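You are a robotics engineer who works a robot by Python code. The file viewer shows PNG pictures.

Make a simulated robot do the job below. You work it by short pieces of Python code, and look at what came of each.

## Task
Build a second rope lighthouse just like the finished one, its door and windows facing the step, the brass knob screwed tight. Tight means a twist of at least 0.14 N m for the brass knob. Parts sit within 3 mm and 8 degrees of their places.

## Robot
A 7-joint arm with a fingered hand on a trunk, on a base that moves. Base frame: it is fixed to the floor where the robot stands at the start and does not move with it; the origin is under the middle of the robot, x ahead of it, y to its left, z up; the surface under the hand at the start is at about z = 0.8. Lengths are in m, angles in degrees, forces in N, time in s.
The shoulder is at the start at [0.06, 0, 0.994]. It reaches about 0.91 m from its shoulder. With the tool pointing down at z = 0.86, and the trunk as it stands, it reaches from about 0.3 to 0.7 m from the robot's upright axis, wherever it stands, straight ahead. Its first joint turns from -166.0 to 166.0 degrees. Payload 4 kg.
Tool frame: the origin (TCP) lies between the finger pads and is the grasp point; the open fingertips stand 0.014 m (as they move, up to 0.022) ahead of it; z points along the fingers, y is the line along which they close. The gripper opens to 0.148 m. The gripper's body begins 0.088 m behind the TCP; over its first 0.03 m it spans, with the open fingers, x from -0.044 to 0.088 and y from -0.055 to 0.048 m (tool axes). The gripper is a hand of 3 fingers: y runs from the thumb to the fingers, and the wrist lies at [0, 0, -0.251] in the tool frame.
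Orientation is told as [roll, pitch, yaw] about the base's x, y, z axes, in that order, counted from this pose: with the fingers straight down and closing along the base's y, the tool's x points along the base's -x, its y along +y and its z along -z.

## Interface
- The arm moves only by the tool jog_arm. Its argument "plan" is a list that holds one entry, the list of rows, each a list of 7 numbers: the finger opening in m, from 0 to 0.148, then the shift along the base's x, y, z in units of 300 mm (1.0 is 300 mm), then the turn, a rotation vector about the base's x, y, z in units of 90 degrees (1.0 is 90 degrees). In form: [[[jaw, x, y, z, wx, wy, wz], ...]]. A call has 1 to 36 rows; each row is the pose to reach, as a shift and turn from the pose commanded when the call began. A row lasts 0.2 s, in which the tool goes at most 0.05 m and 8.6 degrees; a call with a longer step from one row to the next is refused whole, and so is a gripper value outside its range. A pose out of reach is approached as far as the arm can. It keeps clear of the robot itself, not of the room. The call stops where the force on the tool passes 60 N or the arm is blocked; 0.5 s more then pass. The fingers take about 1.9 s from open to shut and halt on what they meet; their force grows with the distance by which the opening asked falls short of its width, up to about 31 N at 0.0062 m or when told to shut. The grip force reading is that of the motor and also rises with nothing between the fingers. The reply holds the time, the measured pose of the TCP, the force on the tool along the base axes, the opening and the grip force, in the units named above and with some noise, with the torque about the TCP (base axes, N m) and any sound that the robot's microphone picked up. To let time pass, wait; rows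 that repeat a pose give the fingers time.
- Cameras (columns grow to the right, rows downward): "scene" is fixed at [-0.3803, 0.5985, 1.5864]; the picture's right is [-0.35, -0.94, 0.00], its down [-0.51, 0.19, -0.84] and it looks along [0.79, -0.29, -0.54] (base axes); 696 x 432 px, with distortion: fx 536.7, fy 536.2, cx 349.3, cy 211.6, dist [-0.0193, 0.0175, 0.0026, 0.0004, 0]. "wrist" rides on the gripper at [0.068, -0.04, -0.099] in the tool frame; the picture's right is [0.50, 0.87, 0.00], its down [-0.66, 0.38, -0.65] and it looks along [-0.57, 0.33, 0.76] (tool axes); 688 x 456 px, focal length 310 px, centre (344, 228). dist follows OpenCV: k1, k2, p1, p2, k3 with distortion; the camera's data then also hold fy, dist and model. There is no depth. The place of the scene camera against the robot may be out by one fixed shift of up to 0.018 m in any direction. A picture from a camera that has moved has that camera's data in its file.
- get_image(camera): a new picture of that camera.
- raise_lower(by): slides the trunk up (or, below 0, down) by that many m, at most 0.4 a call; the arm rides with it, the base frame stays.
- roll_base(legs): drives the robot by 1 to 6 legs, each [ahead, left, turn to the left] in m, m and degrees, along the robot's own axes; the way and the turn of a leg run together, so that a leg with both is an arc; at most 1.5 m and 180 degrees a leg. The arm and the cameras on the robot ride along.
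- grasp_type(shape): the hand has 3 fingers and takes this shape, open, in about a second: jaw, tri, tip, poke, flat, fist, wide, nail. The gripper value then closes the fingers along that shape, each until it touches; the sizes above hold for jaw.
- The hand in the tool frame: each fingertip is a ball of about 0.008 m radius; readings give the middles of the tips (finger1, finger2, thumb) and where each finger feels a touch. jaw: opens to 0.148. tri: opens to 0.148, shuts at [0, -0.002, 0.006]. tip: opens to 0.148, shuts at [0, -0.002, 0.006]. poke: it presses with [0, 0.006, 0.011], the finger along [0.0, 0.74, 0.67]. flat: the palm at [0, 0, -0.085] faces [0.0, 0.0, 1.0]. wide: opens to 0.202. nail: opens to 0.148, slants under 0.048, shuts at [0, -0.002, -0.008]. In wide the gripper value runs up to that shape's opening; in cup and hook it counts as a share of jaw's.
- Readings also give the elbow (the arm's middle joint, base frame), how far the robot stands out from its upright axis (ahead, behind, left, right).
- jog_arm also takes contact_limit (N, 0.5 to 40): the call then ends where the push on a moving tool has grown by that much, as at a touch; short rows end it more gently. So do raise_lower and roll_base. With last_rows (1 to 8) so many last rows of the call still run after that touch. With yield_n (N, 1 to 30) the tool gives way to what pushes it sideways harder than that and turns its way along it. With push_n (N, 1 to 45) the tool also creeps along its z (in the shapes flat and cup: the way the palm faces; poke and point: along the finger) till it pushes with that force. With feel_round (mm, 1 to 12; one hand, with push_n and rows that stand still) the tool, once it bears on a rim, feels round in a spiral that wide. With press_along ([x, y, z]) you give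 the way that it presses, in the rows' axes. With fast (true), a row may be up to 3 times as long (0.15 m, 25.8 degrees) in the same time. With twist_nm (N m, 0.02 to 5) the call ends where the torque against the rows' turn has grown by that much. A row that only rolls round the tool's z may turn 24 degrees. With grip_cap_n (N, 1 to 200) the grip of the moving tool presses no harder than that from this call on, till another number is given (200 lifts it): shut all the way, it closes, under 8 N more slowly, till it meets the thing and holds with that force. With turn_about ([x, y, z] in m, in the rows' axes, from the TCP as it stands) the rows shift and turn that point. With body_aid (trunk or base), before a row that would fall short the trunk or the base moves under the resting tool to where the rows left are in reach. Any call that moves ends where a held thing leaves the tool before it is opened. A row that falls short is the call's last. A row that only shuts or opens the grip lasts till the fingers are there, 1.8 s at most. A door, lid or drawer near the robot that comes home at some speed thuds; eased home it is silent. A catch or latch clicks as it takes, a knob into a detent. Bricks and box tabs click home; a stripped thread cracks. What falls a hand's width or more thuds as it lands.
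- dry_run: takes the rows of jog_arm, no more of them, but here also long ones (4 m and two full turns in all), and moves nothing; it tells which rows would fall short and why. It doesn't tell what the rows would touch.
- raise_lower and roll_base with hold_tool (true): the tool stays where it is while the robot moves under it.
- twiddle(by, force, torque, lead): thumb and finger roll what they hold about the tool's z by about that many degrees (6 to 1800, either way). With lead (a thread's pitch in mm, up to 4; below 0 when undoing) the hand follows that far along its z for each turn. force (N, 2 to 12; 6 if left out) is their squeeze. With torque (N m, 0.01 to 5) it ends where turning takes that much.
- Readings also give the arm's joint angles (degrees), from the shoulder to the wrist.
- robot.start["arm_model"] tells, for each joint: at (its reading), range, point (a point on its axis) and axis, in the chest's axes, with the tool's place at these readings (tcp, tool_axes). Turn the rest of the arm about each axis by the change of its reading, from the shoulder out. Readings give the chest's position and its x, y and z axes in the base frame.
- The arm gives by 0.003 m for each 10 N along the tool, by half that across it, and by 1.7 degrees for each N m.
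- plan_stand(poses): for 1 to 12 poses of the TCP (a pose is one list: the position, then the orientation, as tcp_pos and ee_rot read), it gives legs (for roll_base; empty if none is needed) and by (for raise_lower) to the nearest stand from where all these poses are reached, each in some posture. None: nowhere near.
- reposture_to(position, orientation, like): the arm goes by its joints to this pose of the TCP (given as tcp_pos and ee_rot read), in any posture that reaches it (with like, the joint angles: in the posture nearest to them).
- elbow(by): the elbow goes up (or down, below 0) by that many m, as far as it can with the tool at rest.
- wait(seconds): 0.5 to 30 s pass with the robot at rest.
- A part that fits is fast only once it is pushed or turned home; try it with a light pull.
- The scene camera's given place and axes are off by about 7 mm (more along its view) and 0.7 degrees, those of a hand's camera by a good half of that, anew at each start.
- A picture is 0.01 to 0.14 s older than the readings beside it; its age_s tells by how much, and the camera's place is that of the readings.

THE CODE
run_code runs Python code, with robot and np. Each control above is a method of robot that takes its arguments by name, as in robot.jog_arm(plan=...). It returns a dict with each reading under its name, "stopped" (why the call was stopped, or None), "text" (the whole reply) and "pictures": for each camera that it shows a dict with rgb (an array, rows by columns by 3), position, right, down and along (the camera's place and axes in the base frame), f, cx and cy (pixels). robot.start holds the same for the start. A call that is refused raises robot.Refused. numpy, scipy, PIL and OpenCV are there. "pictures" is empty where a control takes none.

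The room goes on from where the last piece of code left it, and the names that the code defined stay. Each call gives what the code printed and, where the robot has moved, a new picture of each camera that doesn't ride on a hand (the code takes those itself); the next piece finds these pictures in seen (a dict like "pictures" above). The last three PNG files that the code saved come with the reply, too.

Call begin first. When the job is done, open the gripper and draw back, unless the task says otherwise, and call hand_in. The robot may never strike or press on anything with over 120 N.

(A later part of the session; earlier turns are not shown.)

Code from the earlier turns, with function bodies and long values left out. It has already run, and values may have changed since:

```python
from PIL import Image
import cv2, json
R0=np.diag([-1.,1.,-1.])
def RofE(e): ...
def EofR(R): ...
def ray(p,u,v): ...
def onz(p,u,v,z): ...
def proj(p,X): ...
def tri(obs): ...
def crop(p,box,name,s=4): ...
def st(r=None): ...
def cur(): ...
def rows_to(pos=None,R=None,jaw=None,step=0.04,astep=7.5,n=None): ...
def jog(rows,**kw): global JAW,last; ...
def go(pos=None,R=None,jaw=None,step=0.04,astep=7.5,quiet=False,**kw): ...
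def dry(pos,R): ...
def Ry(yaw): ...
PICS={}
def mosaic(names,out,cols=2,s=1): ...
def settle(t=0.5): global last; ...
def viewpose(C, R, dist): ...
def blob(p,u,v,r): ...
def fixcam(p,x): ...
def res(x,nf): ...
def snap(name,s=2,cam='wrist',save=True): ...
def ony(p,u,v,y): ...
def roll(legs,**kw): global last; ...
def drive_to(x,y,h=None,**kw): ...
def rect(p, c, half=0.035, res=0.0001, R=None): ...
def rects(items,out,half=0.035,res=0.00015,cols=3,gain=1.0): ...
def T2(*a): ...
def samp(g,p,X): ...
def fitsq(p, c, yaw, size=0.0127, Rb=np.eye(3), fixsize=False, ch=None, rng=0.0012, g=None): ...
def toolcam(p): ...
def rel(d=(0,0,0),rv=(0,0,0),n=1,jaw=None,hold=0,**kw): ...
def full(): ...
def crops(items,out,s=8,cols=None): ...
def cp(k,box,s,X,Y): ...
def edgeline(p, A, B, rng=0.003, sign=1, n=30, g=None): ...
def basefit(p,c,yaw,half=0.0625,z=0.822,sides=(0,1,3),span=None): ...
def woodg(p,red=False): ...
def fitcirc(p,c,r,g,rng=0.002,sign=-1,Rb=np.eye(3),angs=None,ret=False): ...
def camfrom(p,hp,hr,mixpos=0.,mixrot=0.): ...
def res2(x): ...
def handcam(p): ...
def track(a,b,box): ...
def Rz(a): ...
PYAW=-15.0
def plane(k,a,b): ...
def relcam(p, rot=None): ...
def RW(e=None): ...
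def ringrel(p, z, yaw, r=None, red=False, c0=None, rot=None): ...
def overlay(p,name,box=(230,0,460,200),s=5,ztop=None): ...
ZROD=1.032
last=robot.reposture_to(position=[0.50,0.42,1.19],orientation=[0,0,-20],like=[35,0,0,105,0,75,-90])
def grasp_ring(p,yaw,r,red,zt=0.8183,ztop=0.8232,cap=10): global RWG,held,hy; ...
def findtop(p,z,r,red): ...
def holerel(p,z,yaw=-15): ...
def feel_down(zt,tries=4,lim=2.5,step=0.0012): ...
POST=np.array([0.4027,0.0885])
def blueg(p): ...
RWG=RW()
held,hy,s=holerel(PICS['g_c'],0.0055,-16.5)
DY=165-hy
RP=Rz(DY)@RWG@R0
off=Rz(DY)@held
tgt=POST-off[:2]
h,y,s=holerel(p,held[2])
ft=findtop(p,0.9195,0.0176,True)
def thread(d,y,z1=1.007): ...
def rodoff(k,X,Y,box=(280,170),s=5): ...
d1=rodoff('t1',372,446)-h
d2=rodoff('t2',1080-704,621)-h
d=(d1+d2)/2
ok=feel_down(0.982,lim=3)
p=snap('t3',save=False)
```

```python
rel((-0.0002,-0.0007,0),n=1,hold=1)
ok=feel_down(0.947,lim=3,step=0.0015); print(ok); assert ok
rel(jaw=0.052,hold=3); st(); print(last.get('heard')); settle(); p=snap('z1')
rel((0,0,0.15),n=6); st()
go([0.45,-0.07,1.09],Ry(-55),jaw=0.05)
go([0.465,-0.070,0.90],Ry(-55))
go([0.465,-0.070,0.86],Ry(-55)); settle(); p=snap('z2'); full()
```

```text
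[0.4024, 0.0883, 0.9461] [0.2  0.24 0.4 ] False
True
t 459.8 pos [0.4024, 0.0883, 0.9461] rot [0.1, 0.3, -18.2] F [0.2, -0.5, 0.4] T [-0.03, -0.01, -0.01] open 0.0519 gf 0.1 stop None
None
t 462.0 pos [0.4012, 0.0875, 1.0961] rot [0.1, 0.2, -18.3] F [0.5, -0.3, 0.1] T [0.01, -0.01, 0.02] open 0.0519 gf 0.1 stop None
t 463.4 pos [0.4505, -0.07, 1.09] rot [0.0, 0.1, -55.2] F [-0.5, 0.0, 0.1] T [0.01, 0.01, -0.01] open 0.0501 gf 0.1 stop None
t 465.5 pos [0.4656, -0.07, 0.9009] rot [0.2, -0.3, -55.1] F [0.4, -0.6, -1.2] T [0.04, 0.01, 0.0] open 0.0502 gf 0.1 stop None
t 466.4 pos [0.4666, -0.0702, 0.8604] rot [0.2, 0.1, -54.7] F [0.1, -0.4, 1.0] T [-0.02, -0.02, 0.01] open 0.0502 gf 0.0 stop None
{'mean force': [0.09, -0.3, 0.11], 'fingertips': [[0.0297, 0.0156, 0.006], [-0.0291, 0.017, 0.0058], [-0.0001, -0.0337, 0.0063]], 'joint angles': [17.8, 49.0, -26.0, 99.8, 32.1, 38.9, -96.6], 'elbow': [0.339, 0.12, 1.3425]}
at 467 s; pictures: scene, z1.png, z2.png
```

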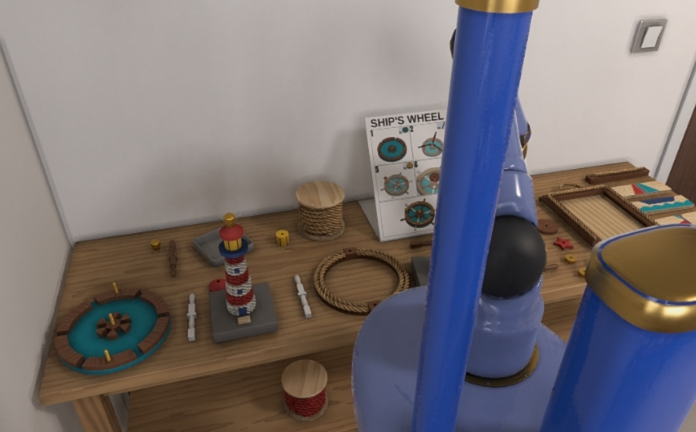

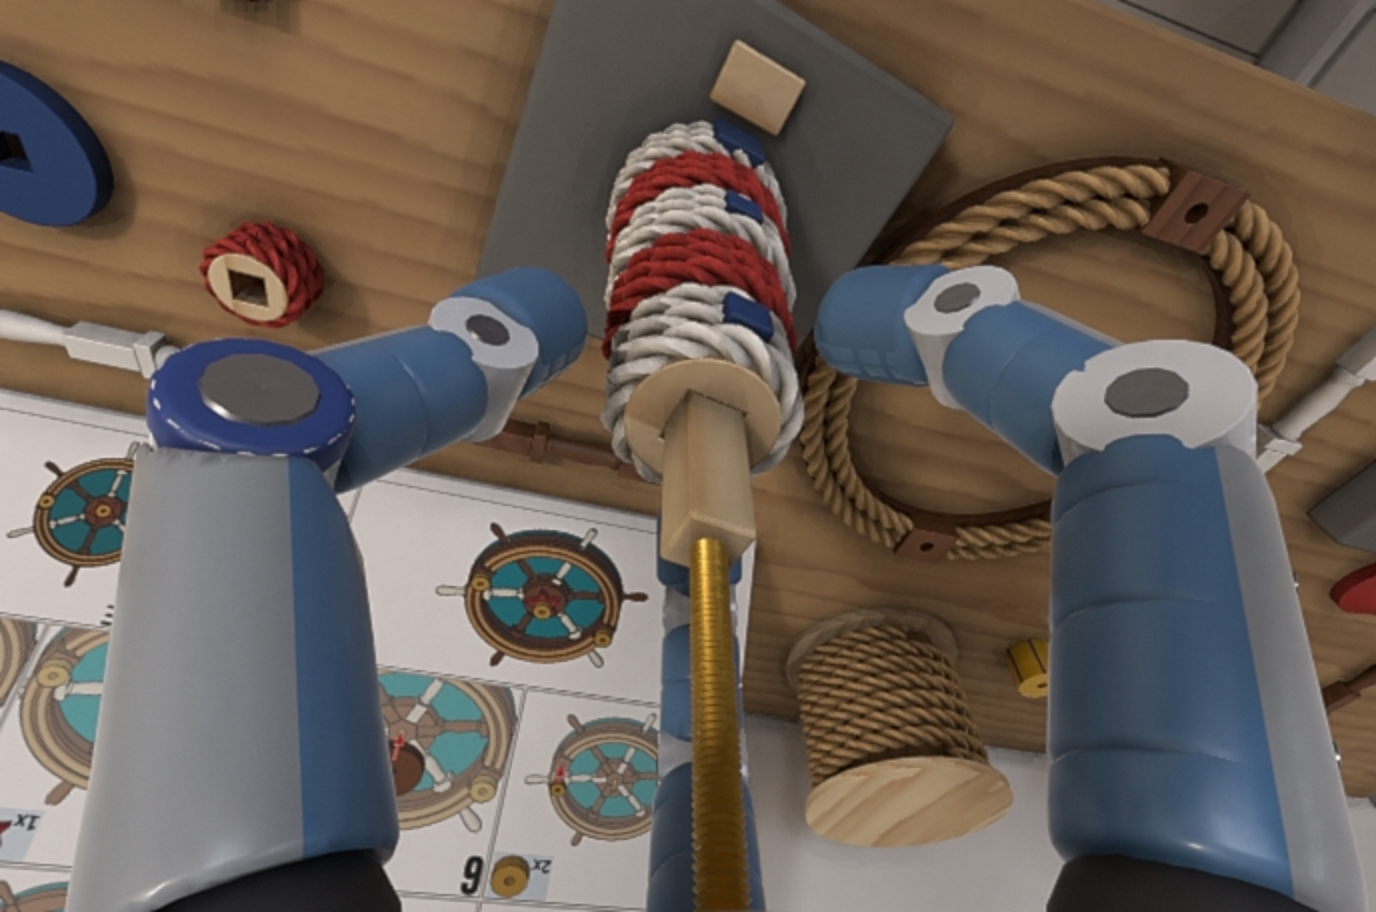

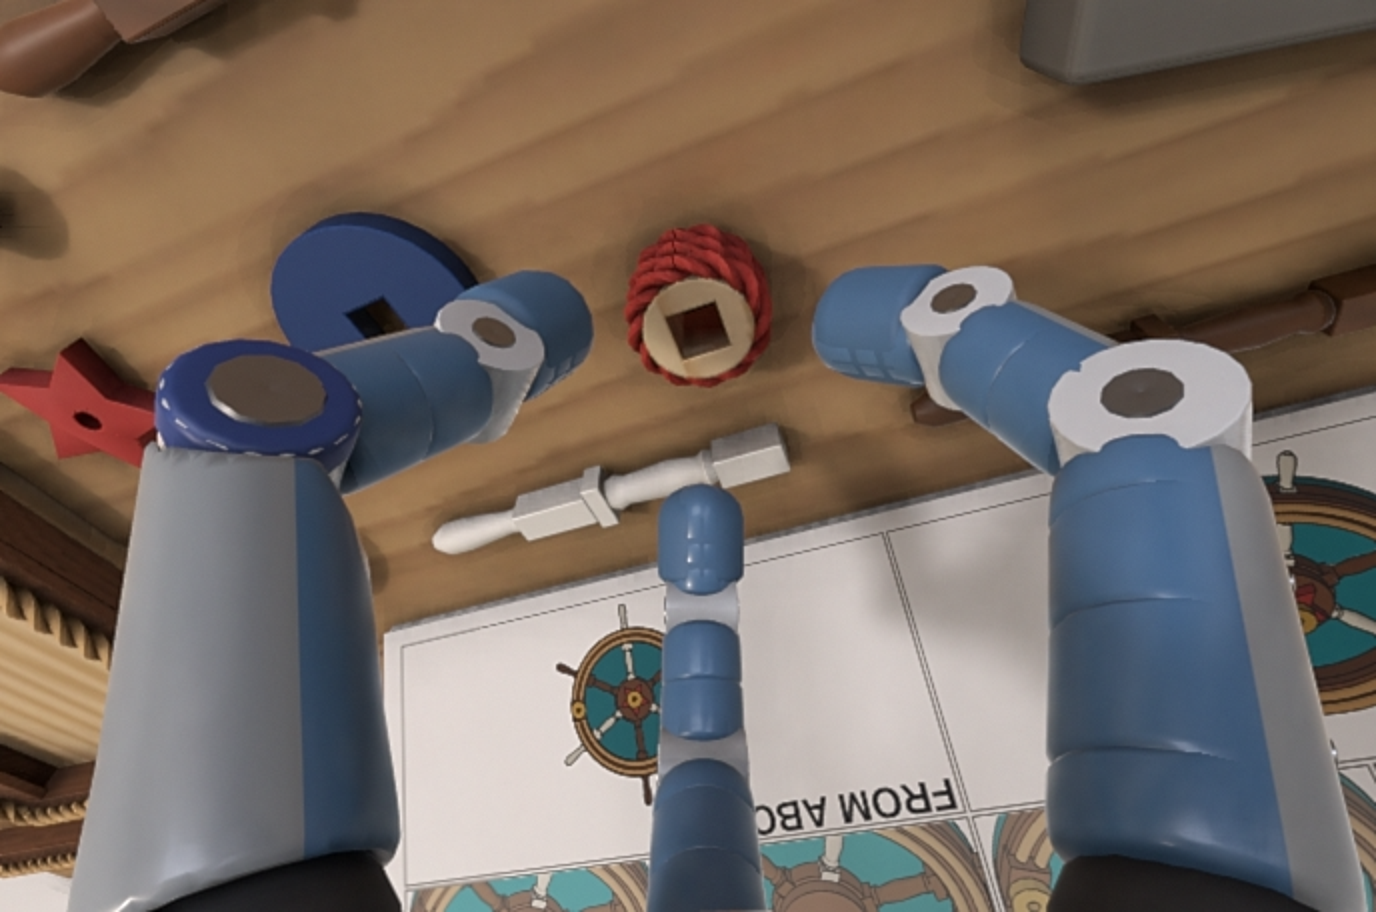

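```python
print('spoke',onz(p,680/2,458/2,0.803),onz(p,720/2,436/2,0.80))
grasp_ring(p,-5.5,0.0136,True)
held,hy,s=holerel(PICS['g_c'],0.0053,-5.5); print(held,hy,s)
DY=255-(hy+180); RP=Rz(DY)@RWG@R0; off=Rz(DY)@held; tgt=POST-off[:2]; print(DY,EofR(RP))
go([0.455,-0.07,1.10],RWG@R0)
go([*tgt,1.10],RP)
go([*tgt,1.075],RP); settle(); st(); full(); p=snap('a0',save=False); overlay(p,'a.png',ztop=0.943)
h,y,s=holerel(p,held[2]); print(h,y,s); ft=findtop(p,0.9435,0.0155,False); print(ft)
```

```text
spoke [ 0.51406986 -0.09769569  0.803     ] [ 0.51343098 -0.08322469  0.8       ]
rel [-0.001   0.0009 -0.0369] -5.4 0.0125 (array([-0.00112167,  0.00100609, -0.0369    ]), np.float64(0.013474671364586521), 7.095572158960982e-05)
t 469.8 pos [0.4636, -0.0694, 0.819] rot [0.1, 0.1, -54.7] F [0.1, -0.1, 1.2] T [-0.01, 0.02, -0.03] open 0.0502 gf 0.1 stop None
(array([ 0.00116743, -0.0006709 ,  0.00308835]), np.float64(-5.391109139731373), np.float64(0.01268485846222363), np.float64(1.020009512151394))
t 471.5 pos [0.4637, -0.0694, 0.819] rot [0.1, 0.1, -54.7] F [-0.5, -0.4, -0.2] T [-0.03, -0.02, 0.01] open 0.0335 gf 10.4 stop None
{'mean force': [-0.13, 0.1, 0.12], 'fingertips': [[0.02, 0.0126, 0.0044], [-0.0221, 0.0126, 0.0049], [0.0001, -0.0218, 0.005]], 'touch': [[0.0161, 0.0089, 0.0045], [-0.0167, 0.0101, 0.0051], [-0.0015, -0.0153, 0.0054]], 'joint angles': [20.0, 53.7, -22.8, 99.0, 33.8, 34.4, -98.0], 'elbow': [0.3485, 0.109, 1.3193], "joints allow a turn about the tool's z of": [290.0, -150.0]}
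(array([0.0016414 , 0.00111132, 0.00393168]), np.float64(-6.0718924923366), np.float64(0.012665677317470469), np.float64(1.0106949880048295))
t 472.8 pos [0.4633, -0.0686, 0.8475] rot [0.1, 0.0, -54.7] F [0.1, 0.9, 0.4] T [-0.03, 0.01, 0.0] open 0.0335 gf 10.1 stop None
[0.00165401 0.00107976 0.00388348] -6.037397817961962
[0.0005433  0.00152674 0.0053    ] -6.017872982556724 0.012517141909609146
81.01787298255672 [ 0.1         0.1        26.31787298]
t 474.6 pos [0.4556, -0.0709, 1.1017] rot [0.2, 0.0, -54.8] F [1.9, 0.0, 0.5] T [0.01, -0.01, 0.0] open 0.0335 gf 10.3 stop None
t 477.3 pos [0.4043, 0.0897, 1.0984] rot [0.0, 0.2, 26.5] F [0.4, -0.6, 0.1] T [-0.02, 0.03, 0.01] open 0.0335 gf 9.8 stop None
t 477.9 pos [0.4037, 0.0863, 1.0757] rot [0.1, 0.2, 26.0] F [0.9, -0.2, 0.5] T [0.01, 0.01, 0.01] open 0.0334 gf 9.9 stop None
t 478.4 pos [0.4037, 0.0863, 1.0756] rot [0.1, 0.2, 26.0] F [-0.8, 0.2, -0.1] T [0.0, 0.03, 0.01] open 0.0334 gf 10.0 stop None
{'mean force': [-0.05, -0.13, -0.15], 'fingertips': [[0.02, 0.0126, 0.0044], [-0.0221, 0.0126, 0.0049], [0.0001, -0.0218, 0.005]], 'touch': [[0.015, 0.0083, 0.0055], [-0.0174, 0.0099, 0.0049], [-0.0005, -0.0156, 0.0051]], 'joint angles': [1.2, 4.7, -22.1, 120.2, 2.1, 55.8, -140.3], 'elbow': [0.1415, 0.202, 1.4795]}
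[-0.00111428  0.00087258  0.0053    ] -15.759953894701589 0.01249614291388801
(array([-0.00079006,  0.00230528, -0.1321    ]), np.float64(0.015696520201332054), 0.00024436293415220733, array([0.4029, 0.0886, 0.9435]))
at 478 s; pictures: scene, g_c.png, a.png
```

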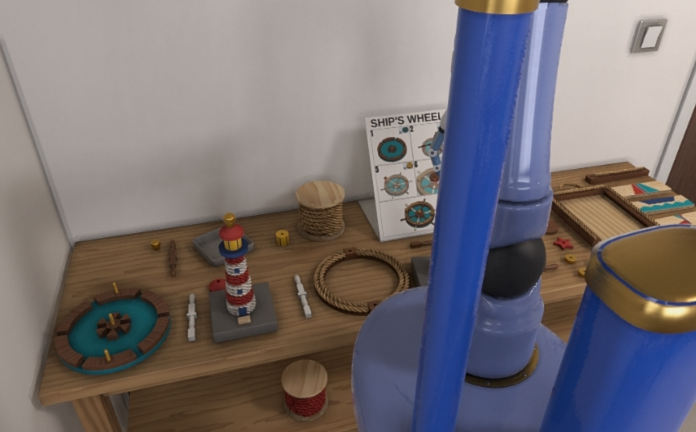

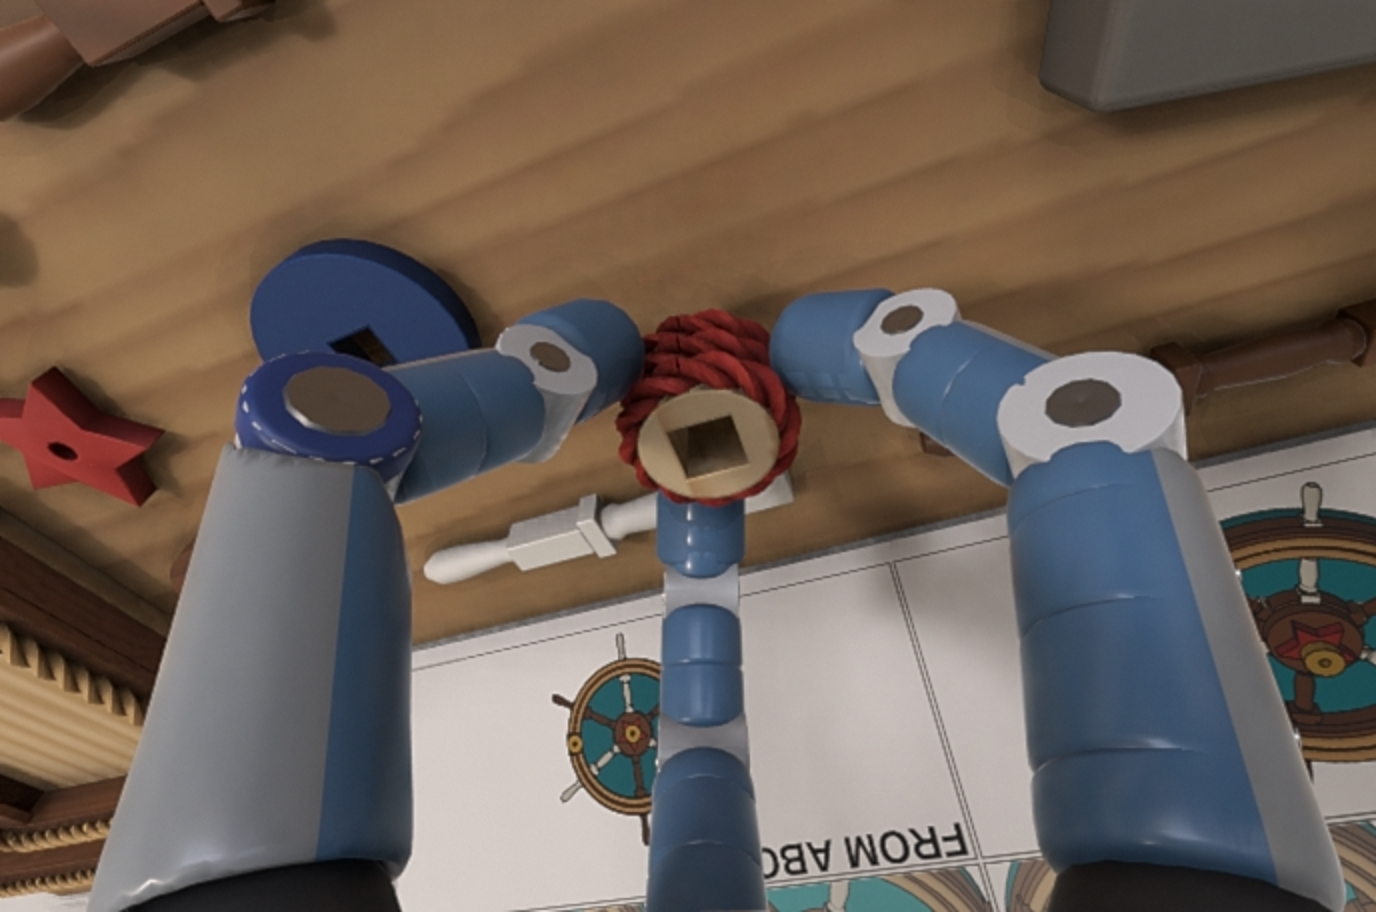

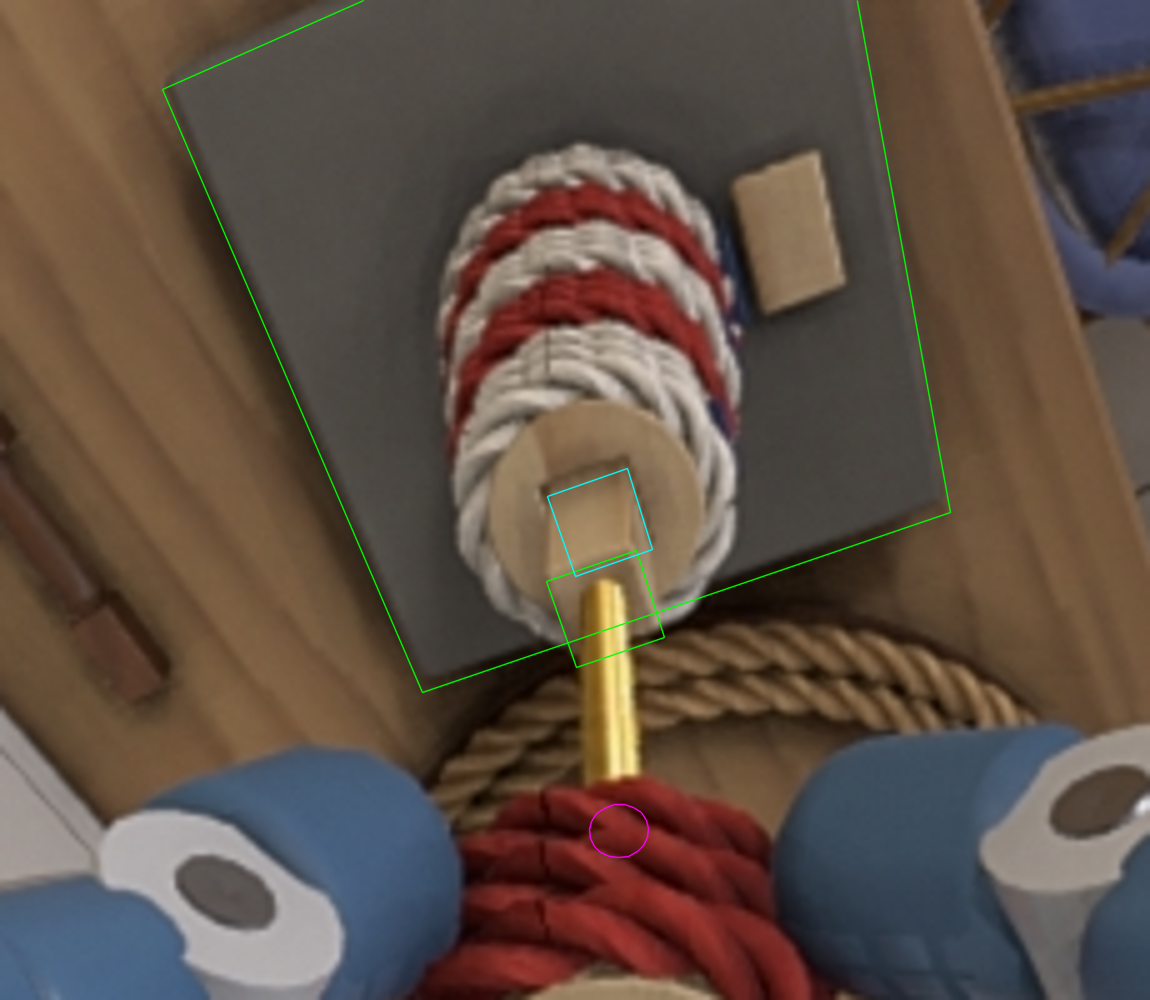

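```python
thread(ft[0]-h,y)
ok=feel_down(0.982,lim=3); print(ok)
p=snap('t2',save=False); crops([('t1',(280,170,420,350)),('t2',(280,170,420,350))],'a.png',5)
if ok:
    ok=feel_down(0.957,lim=3,tries=1); print(ok); st(); snap('a1')
```

```text
t 479.6 pos [0.4032, 0.0876, 1.0642] rot [0.2, 0.2, 27.2] F [0.1, -0.3, 0.0] T [0.0, -0.04, 0.0] open 0.0334 gf 10.2 stop None
t 483.4 pos [0.4046, 0.0876, 1.0067] rot [0.2, 0.2, 27.2] F [0.4, -0.9, -0.8] T [-0.01, 0.01, -0.01] open 0.0334 gf 10.5 stop None
[0.4041, 0.0875, 0.9939] [-0.77 -0.57  1.45] True
[0.4028, 0.0868, 0.9936] [ 0.38 -0.18  0.2 ] True
False
at 489 s; pictures: scene, a.png
```

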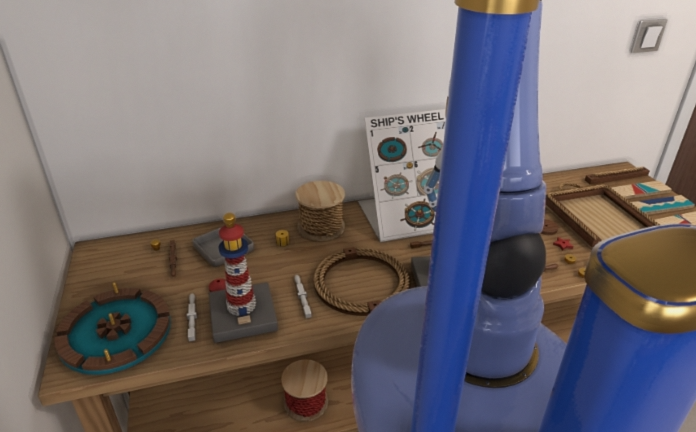

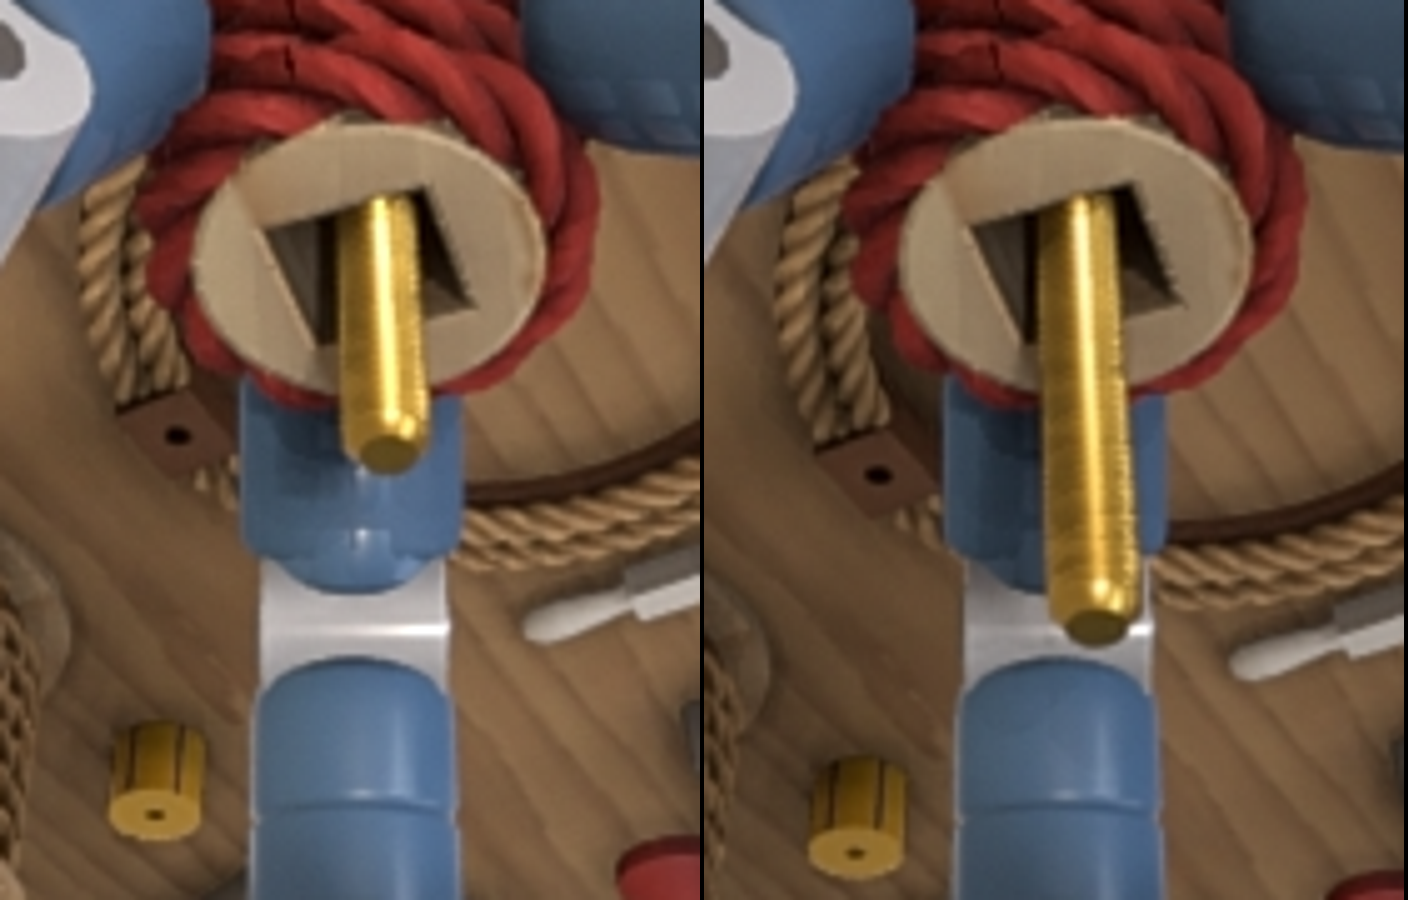

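```python
d2=rodoff('t2',1096-704,627)-h; print(d2)
rel((d2[0]*0.7,d2[1]*0.7,0.001),n=1,hold=1); st()
ok=feel_down(0.982,lim=3.5); print(ok)
p=snap('t3',save=False); crops([('t2',(280,170,420,350)),('t3',(280,170,420,350))],'a.png',5)
if ok:
    ok=feel_down(0.957,lim=3,tries=1); print(ok); st(); snap('a1')
```

```text
[-4.40590453e-04  3.32328474e-05  3.31000000e-02]
t 489.9 pos [0.4036, 0.087, 0.9939] rot [0.2, 0.2, 27.2] F [0.0, 0.6, 0.6] T [-0.01, -0.05, -0.01] open 0.0334 gf 9.7 stop None
[0.403, 0.0873, 0.9839] [-1.1  -2.28 -0.05] False
True
[0.4038, 0.0867, 0.9655] [-0.46 -0.99  1.43] True
False
t 498.1 pos [0.4031, 0.0876, 0.9652] rot [0.1, 0.3, 27.1] F [-0.2, -1.2, -0.5] T [0.03, 0.01, 0.05] open 0.0334 gf 10.1 stop None
at 498 s; pictures: scene, a.png, a1.png
```

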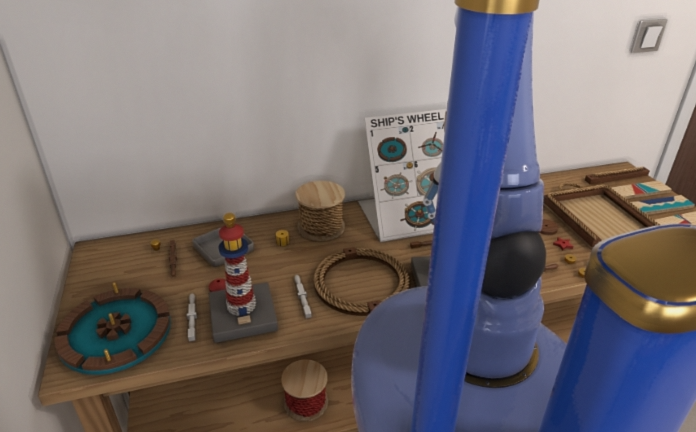

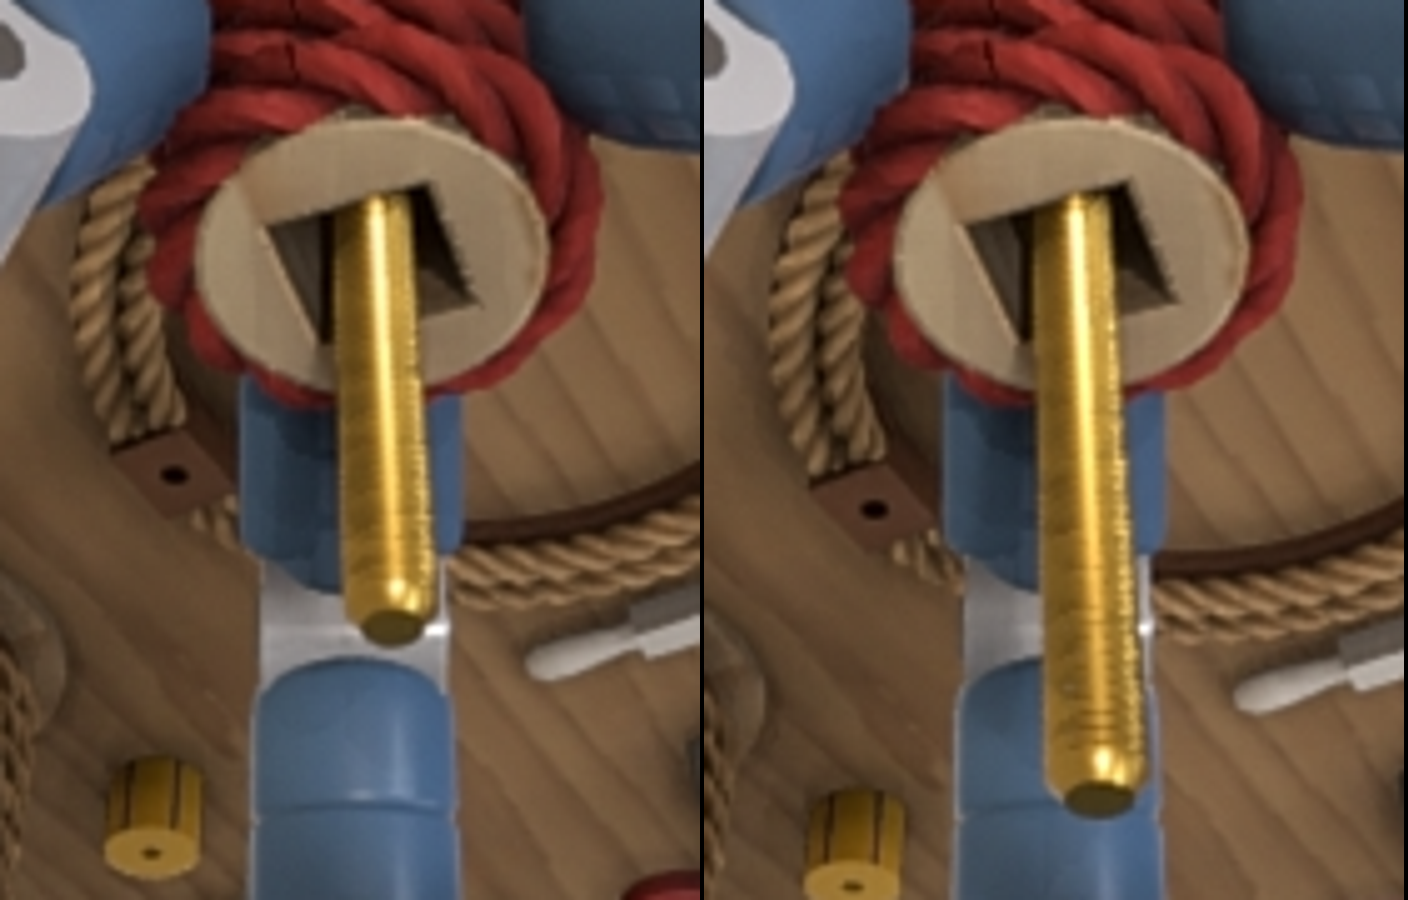

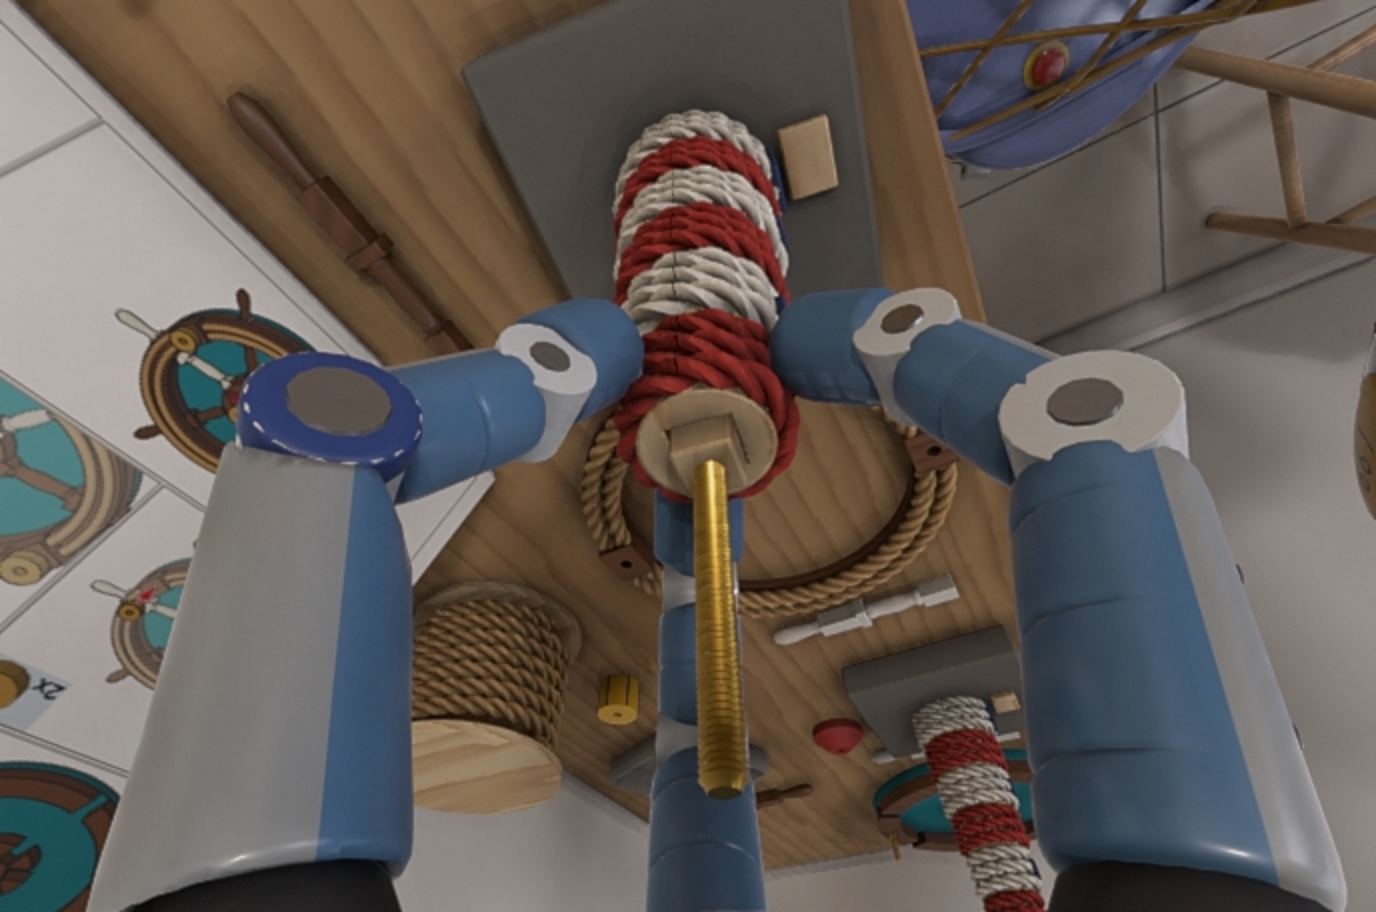

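```python
rel(jaw=0.05,hold=3); st(); settle(); p=snap('a2',save=False)
rel((0,0,0.13),n=6); st()
go([0.436,-0.15,1.09],Ry(-35),jaw=0.065)
go([0.436,-0.15,0.89],Ry(-35))
go([0.436,-0.15,0.85],Ry(-35)); settle(); p=snap('b0'); full()
q=relcam(p); gr=fitcirc(q,(0,0,0.8095-last['tcp_pos'][2]),0.0265,blueg(p),rng=0.004,angs=np.arange(-100,100,5)); print(gr); gs=fitsq(q,gr[0],-2,ch=2,rng=0.0015); print(gs)
crop(PICS['a2'],(280,40,420,280),'a.png',4)
```

```text
t 499.9 pos [0.4033, 0.0877, 0.9653] rot [0.1, 0.3, 27.1] F [0.5, -0.5, -0.1] T [-0.01, 0.01, -0.03] open 0.0498 gf 0.0 stop None
t 502.1 pos [0.4029, 0.0863, 1.0963] rot [0.1, 0.0, 27.0] F [-0.3, 0.4, 0.5] T [-0.02, 0.0, 0.0] open 0.0501 gf 0.0 stop None
t 504.3 pos [0.4348, -0.1495, 1.0889] rot [0.1, 0.1, -35.0] F [0.6, -0.2, 0.9] T [-0.03, 0.01, -0.01] open 0.0652 gf 0.1 stop None
t 505.7 pos [0.4374, -0.1498, 0.8902] rot [0.0, 0.2, -34.8] F [-1.4, -0.1, -0.2] T [0.01, -0.04, 0.0] open 0.0655 gf 0.0 stop None
t 506.5 pos [0.435, -0.1505, 0.85] rot [0.0, -0.1, -35.3] F [0.6, 0.5, -0.4] T [-0.02, 0.0, 0.01] open 0.0655 gf 0.0 stop None
{'mean force': [0.04, 0.26, -0.4], 'fingertips': [[0.0361, 0.0203, 0.0061], [-0.0344, 0.0202, 0.006], [0.0005, -0.0401, 0.0055]], 'joint angles': [29.6, 53.3, -23.9, 91.5, 29.4, 41.5, -121.8], 'elbow': [0.3265, 0.0603, 1.3194]}
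(array([-0.00194618,  0.0015035 , -0.0407    ]), np.float64(0.026412798267631384), 4.923599971134372e-05)
(array([-0.00199041,  0.00142112, -0.0407    ]), np.float64(-2.660693514463043), np.float64(0.01265358243298271), 9.05979320908918e-05)
at 507 s; pictures: scene, b0.png, a.png
```

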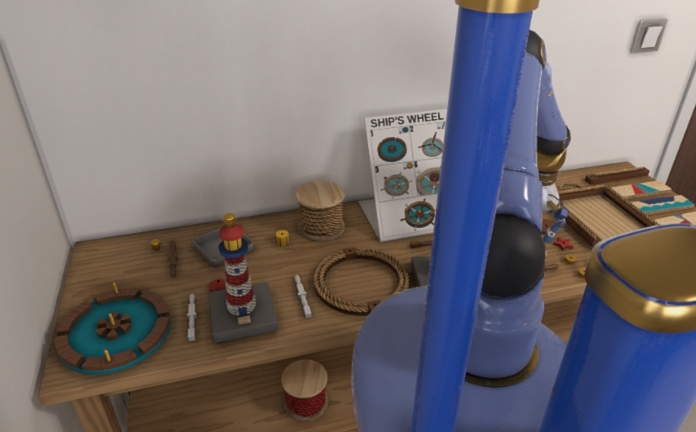

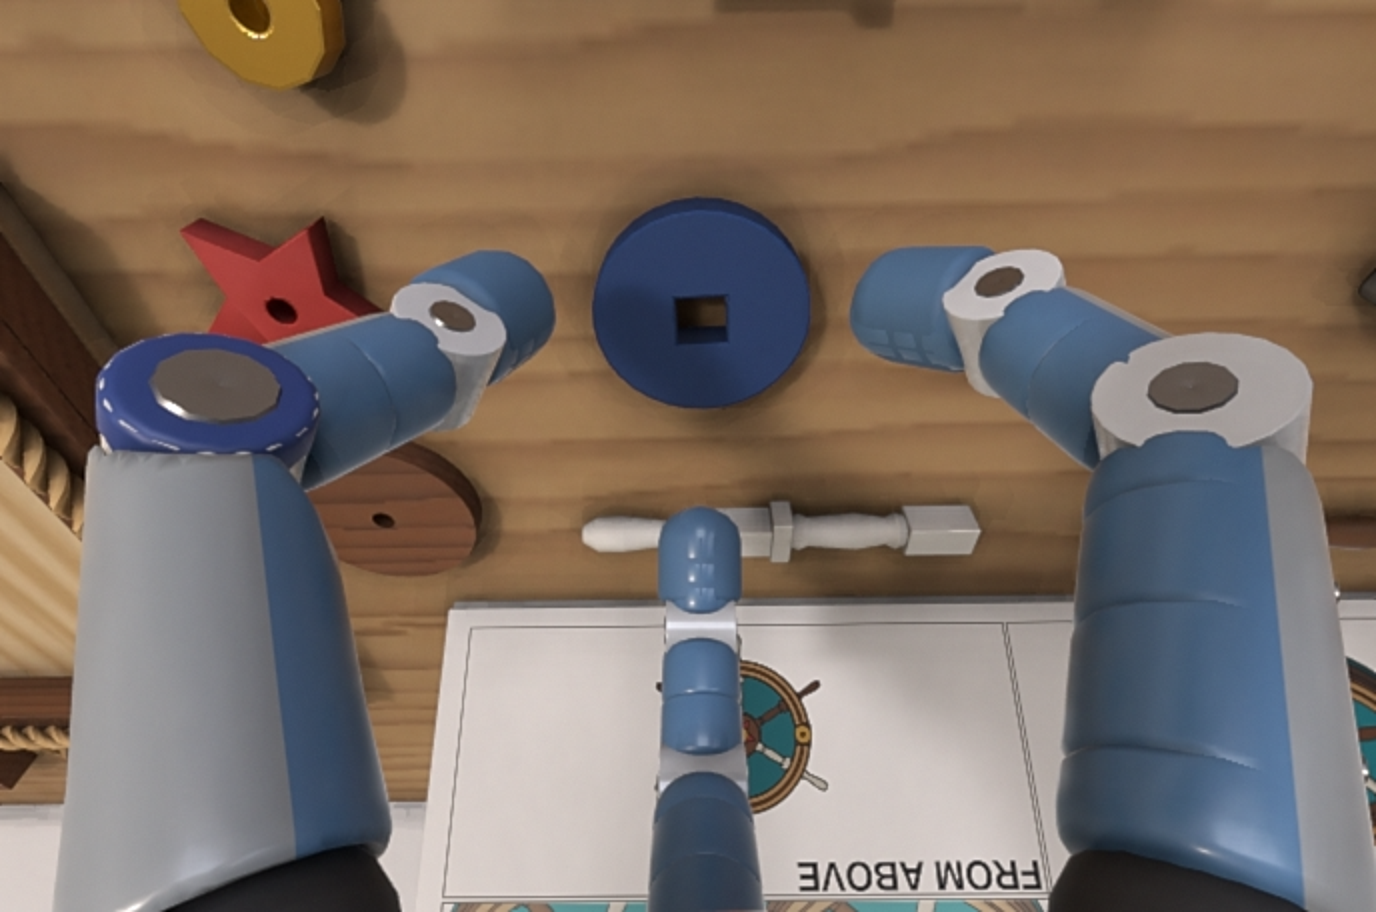

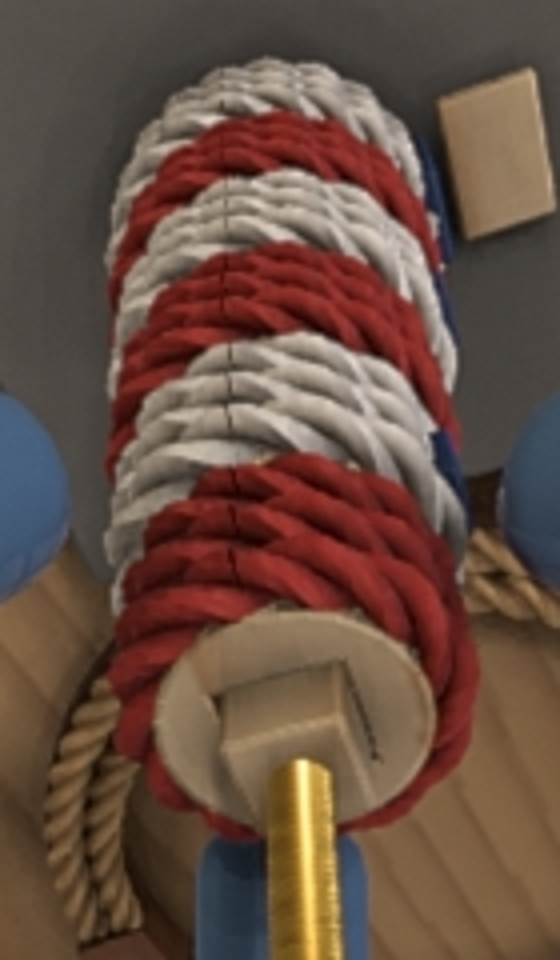

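```python
rel((gr[0][0],gr[0][1],-0.022),n=4,hold=1); st()
rel((0,0,0.810-last['tcp_pos'][2]),n=14,contact_limit=3); settle(); st(); full()
rel(jaw=0.0,n=1,hold=2,grip_cap_n=4); st(); full(); RWG=RW(); p=snap('b1',save=False)
def galrel(p,z,yaw):
    q=relcam(p); c,y,s,e=fitsq(q,(0,0,z),yaw,ch=2,rng=0.002); c,y,s,e=fitsq(q,c,y,ch=2); return c,y,s
ZG=0.8093-0.8145; print(galrel(p,ZG,-2.7))
rel((0.0,0.0,0.025),n=6,hold=2); st(); full(); p=snap('b2',save=False); held,hy,s=galrel(p,ZG,-2.7); print(held,hy,s)
assert last['opening']>0.048
DY=PYAW-hy; RP=Rz(DY)@RWG@R0; off=Rz(DY)@held; tgt=POST-off[:2]; print(DY,EofR(RP))
go([0.436,-0.14,1.09],RWG@R0,step=0.025)
go([*tgt,1.09],RP,step=0.025)
go([*tgt,1.075],RP); settle(); st(); full(); p=snap('b3',save=False); overlay(p,'a.png',ztop=0.968)
h,y,s=galrel(p,ZG,-15); print(h,y,s); ft=findtop(p,0.9685,0.0136,True); print(ft)
```

```text
t 508.2 pos [0.4334, -0.1501, 0.8276] rot [0.0, -0.1, -35.3] F [0.2, -0.7, 0.2] T [-0.03, 0.01, -0.01] open 0.0655 gf 0.1 stop None
t 511.9 pos [0.4331, -0.1478, 0.8153] rot [0.1, -0.2, -35.3] F [-0.4, 0.7, 2.3] T [0.03, -0.04, 0.07] open 0.0643 gf 0.0 stop None
{'mean force': [0.17, -0.02, 2.89], 'fingertips': [[0.0361, 0.0203, 0.0061], [-0.0344, 0.0202, 0.006], [0.0005, -0.0401, 0.0055]], 'touch': [[0.0351, 0.0205, 0.0148], [-0.0351, 0.0197, 0.0166], None], 'joint angles': [30.1, 57.3, -23.0, 91.2, 32.3, 38.2, -124.0], 'elbow': [0.3347, 0.0557, 1.3]}
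t 513.1 pos [0.433, -0.1476, 0.8149] rot [0.1, 0.0, -35.3] F [-0.1, 0.9, 2.6] T [0.04, 0.03, -0.01] open 0.0501 gf 4.0 stop None
{'mean force': [-0.13, 0.72, 2.24], 'fingertips': [[0.0288, 0.0171, 0.0058], [-0.0282, 0.0158, 0.0064], [-0.0002, -0.031, 0.0056]], 'touch': [[0.0262, 0.0147, 0.0092], [-0.0241, 0.0138, 0.0061], [0.0005, -0.0248, 0.0067]], 'joint angles': [30.1, 57.4, -23.1, 91.1, 32.3, 38.4, -123.9], 'elbow': [0.3366, 0.054, 1.2994], "joints allow a turn about the tool's z of": [320.0, -110.0]}
(array([-0.0026562 ,  0.00228245, -0.0052    ]), np.float64(-1.6028872063573287), np.float64(0.0125356570243217))
t 514.8 pos [0.4336, -0.149, 0.8407] rot [0.0, -0.1, -35.3] F [-0.1, 1.1, -0.3] T [-0.03, -0.06, 0.01] open 0.0498 gf 4.1 stop None
{'mean force': [-0.2, 0.38, -0.22], 'fingertips': [[0.0292, 0.0172, 0.0061], [-0.0282, 0.0158, 0.0064], [-0.0002, -0.031, 0.0056]], 'touch': [[0.0244, 0.0147, 0.0055], [-0.0227, 0.0137, 0.0067], [0.0001, -0.0254, 0.0061]], 'joint angles': [29.3, 54.3, -24.1, 92.0, 30.8, 40.4, -122.9], 'elbow': [0.3288, 0.0641, 1.3197], "joints allow a turn about the tool's z of": [320.0, -110.0]}
[-0.00285975  0.00189514 -0.0052    ] -0.8638153957683321 0.012636884065180761
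-14.136184604231667 [  0.1         0.        -49.4361846]
t 517.3 pos [0.4365, -0.1407, 1.0904] rot [-0.2, 0.0, -35.5] F [0.0, -0.4, 0.1] T [0.03, 0.01, -0.01] open 0.0498 gf 4.2 stop None
t 519.8 pos [0.4047, 0.0872, 1.0885] rot [0.0, -0.2, -49.2] F [-0.3, -0.7, 0.8] T [0.04, -0.02, 0.03] open 0.0496 gf 4.0 stop None
t 520.5 pos [0.4049, 0.0856, 1.0757] rot [0.3, 0.0, -49.3] F [0.6, -0.4, 0.1] T [-0.03, 0.03, -0.01] open 0.05 gf 3.8 stop None
t 521.0 pos [0.4048, 0.086, 1.0754] rot [0.3, -0.1, -49.3] F [-0.6, 0.2, 0.2] T [0.0, -0.02, 0.0] open 0.05 gf 4.1 stop None
{'mean force': [-0.03, 0.02, 0.07], 'fingertips': [[0.0292, 0.0172, 0.0061], [-0.0284, 0.0156, 0.0051], [-0.0002, -0.031, 0.0056]], 'touch': [[0.024, 0.0144, 0.0061], [-0.0233, 0.014, 0.0061], [0.0002, -0.0251, 0.0064]], 'joint angles': [-8.5, 5.3, -32.5, 120.2, 3.8, 55.3, -66.7], 'elbow': [0.1443, 0.2077, 1.4779]}
[ 0.00148872  0.00161529 -0.0052    ] -13.539655533837514 0.012840691719880145
(array([-0.002617  ,  0.00348849, -0.1069    ]), np.float64(0.013607592066663848), 6.66462147869823e-05, array([0.4022, 0.0895, 0.9685]))
at 521 s; pictures: scene, a.png
```

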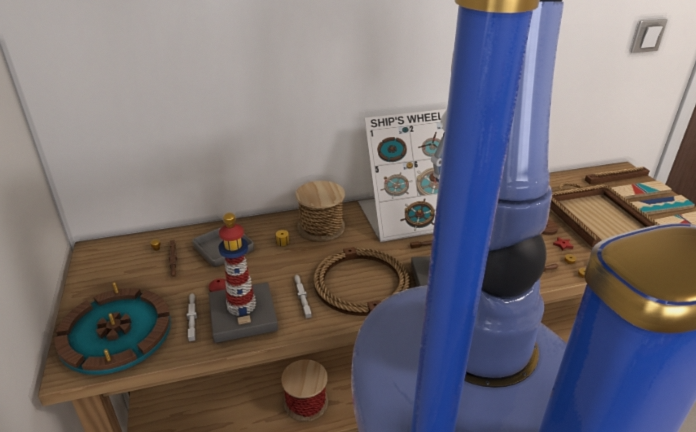

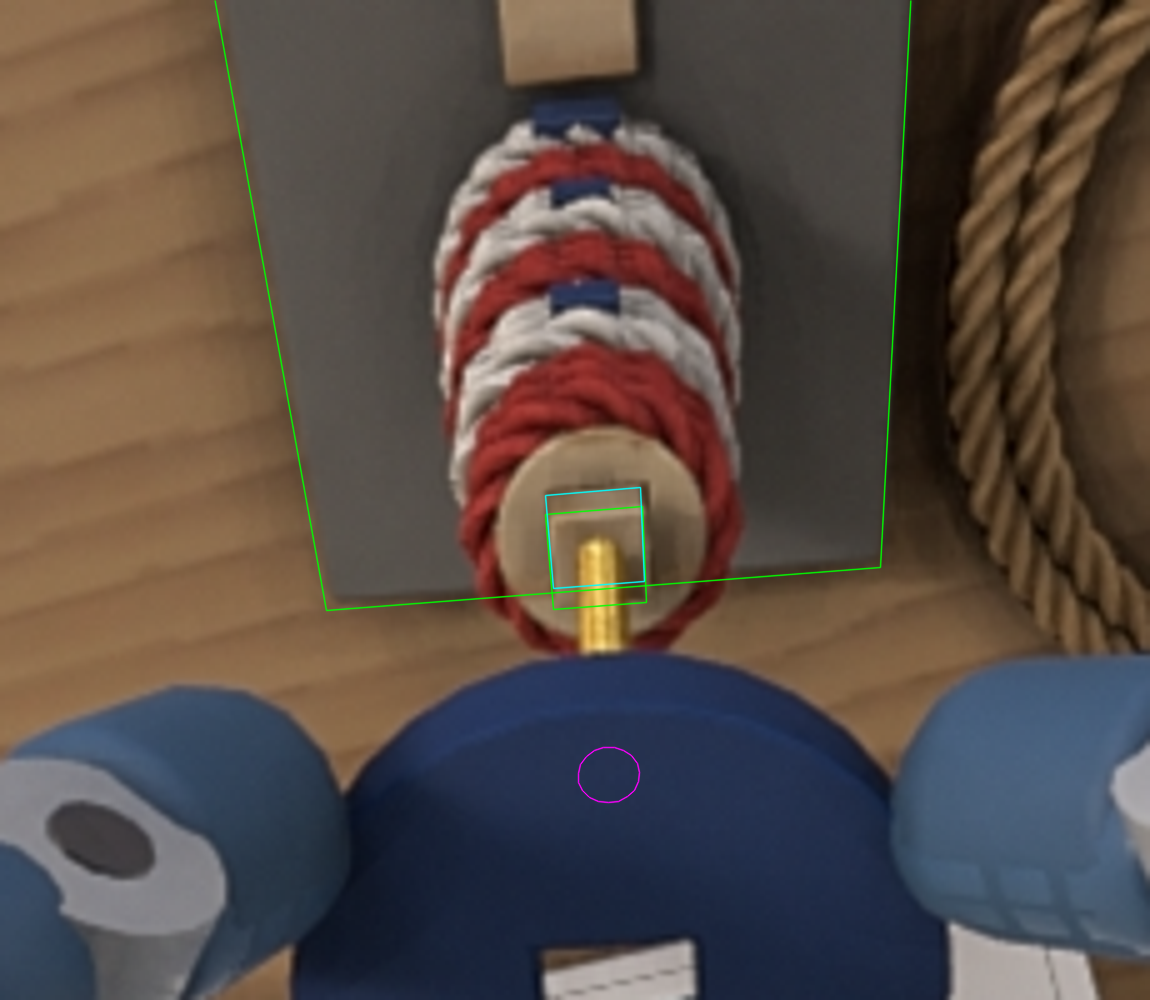

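```python
print(off)
for k,az in(('b1',-5),('b2',-5),('b3',-19)):
    q=relcam(PICS[k]); print(k,fitcirc(q,(-0.0025,0.002,ZG),0.0265,blueg(PICS[k]),rng=0.002,angs=np.r_[np.arange(az+25,az+95,4),np.arange(az-95,az-25,4)]))
ims=[np.clip(rect(relcam(PICS[k]),c,0.032,0.00012,R=Rz(a))*1.6,0,255).astype(np.uint8) for k,c,a in(('b2',held,hy),('b3',off,-15))]
for im in ims:
    n=im.shape[0]//2; cv2.rectangle(im,(n-53,n-53),(n+52,n+52),(0,255,0),1); cv2.circle(im,(n,n),221,(0,255,0),1)
Image.fromarray(np.hstack(ims)).save('a.png')
```

```text
[-0.00231031  0.00253618 -0.0052    ]
b1 (array([-0.00268547,  0.00242955, -0.0052    ]), np.float64(0.026206499989607016), 5.804806368713934e-05)
b2 (array([-0.00256414,  0.00214281, -0.0052    ]), np.float64(0.025929828607453874), 3.2361708031590176e-05)
b3 (array([-0.0019485,  0.0026294, -0.0052   ]), np.float64(0.025864078638651943), 5.5541206623316156e-05)
at 521 s; pictures: a.png
```

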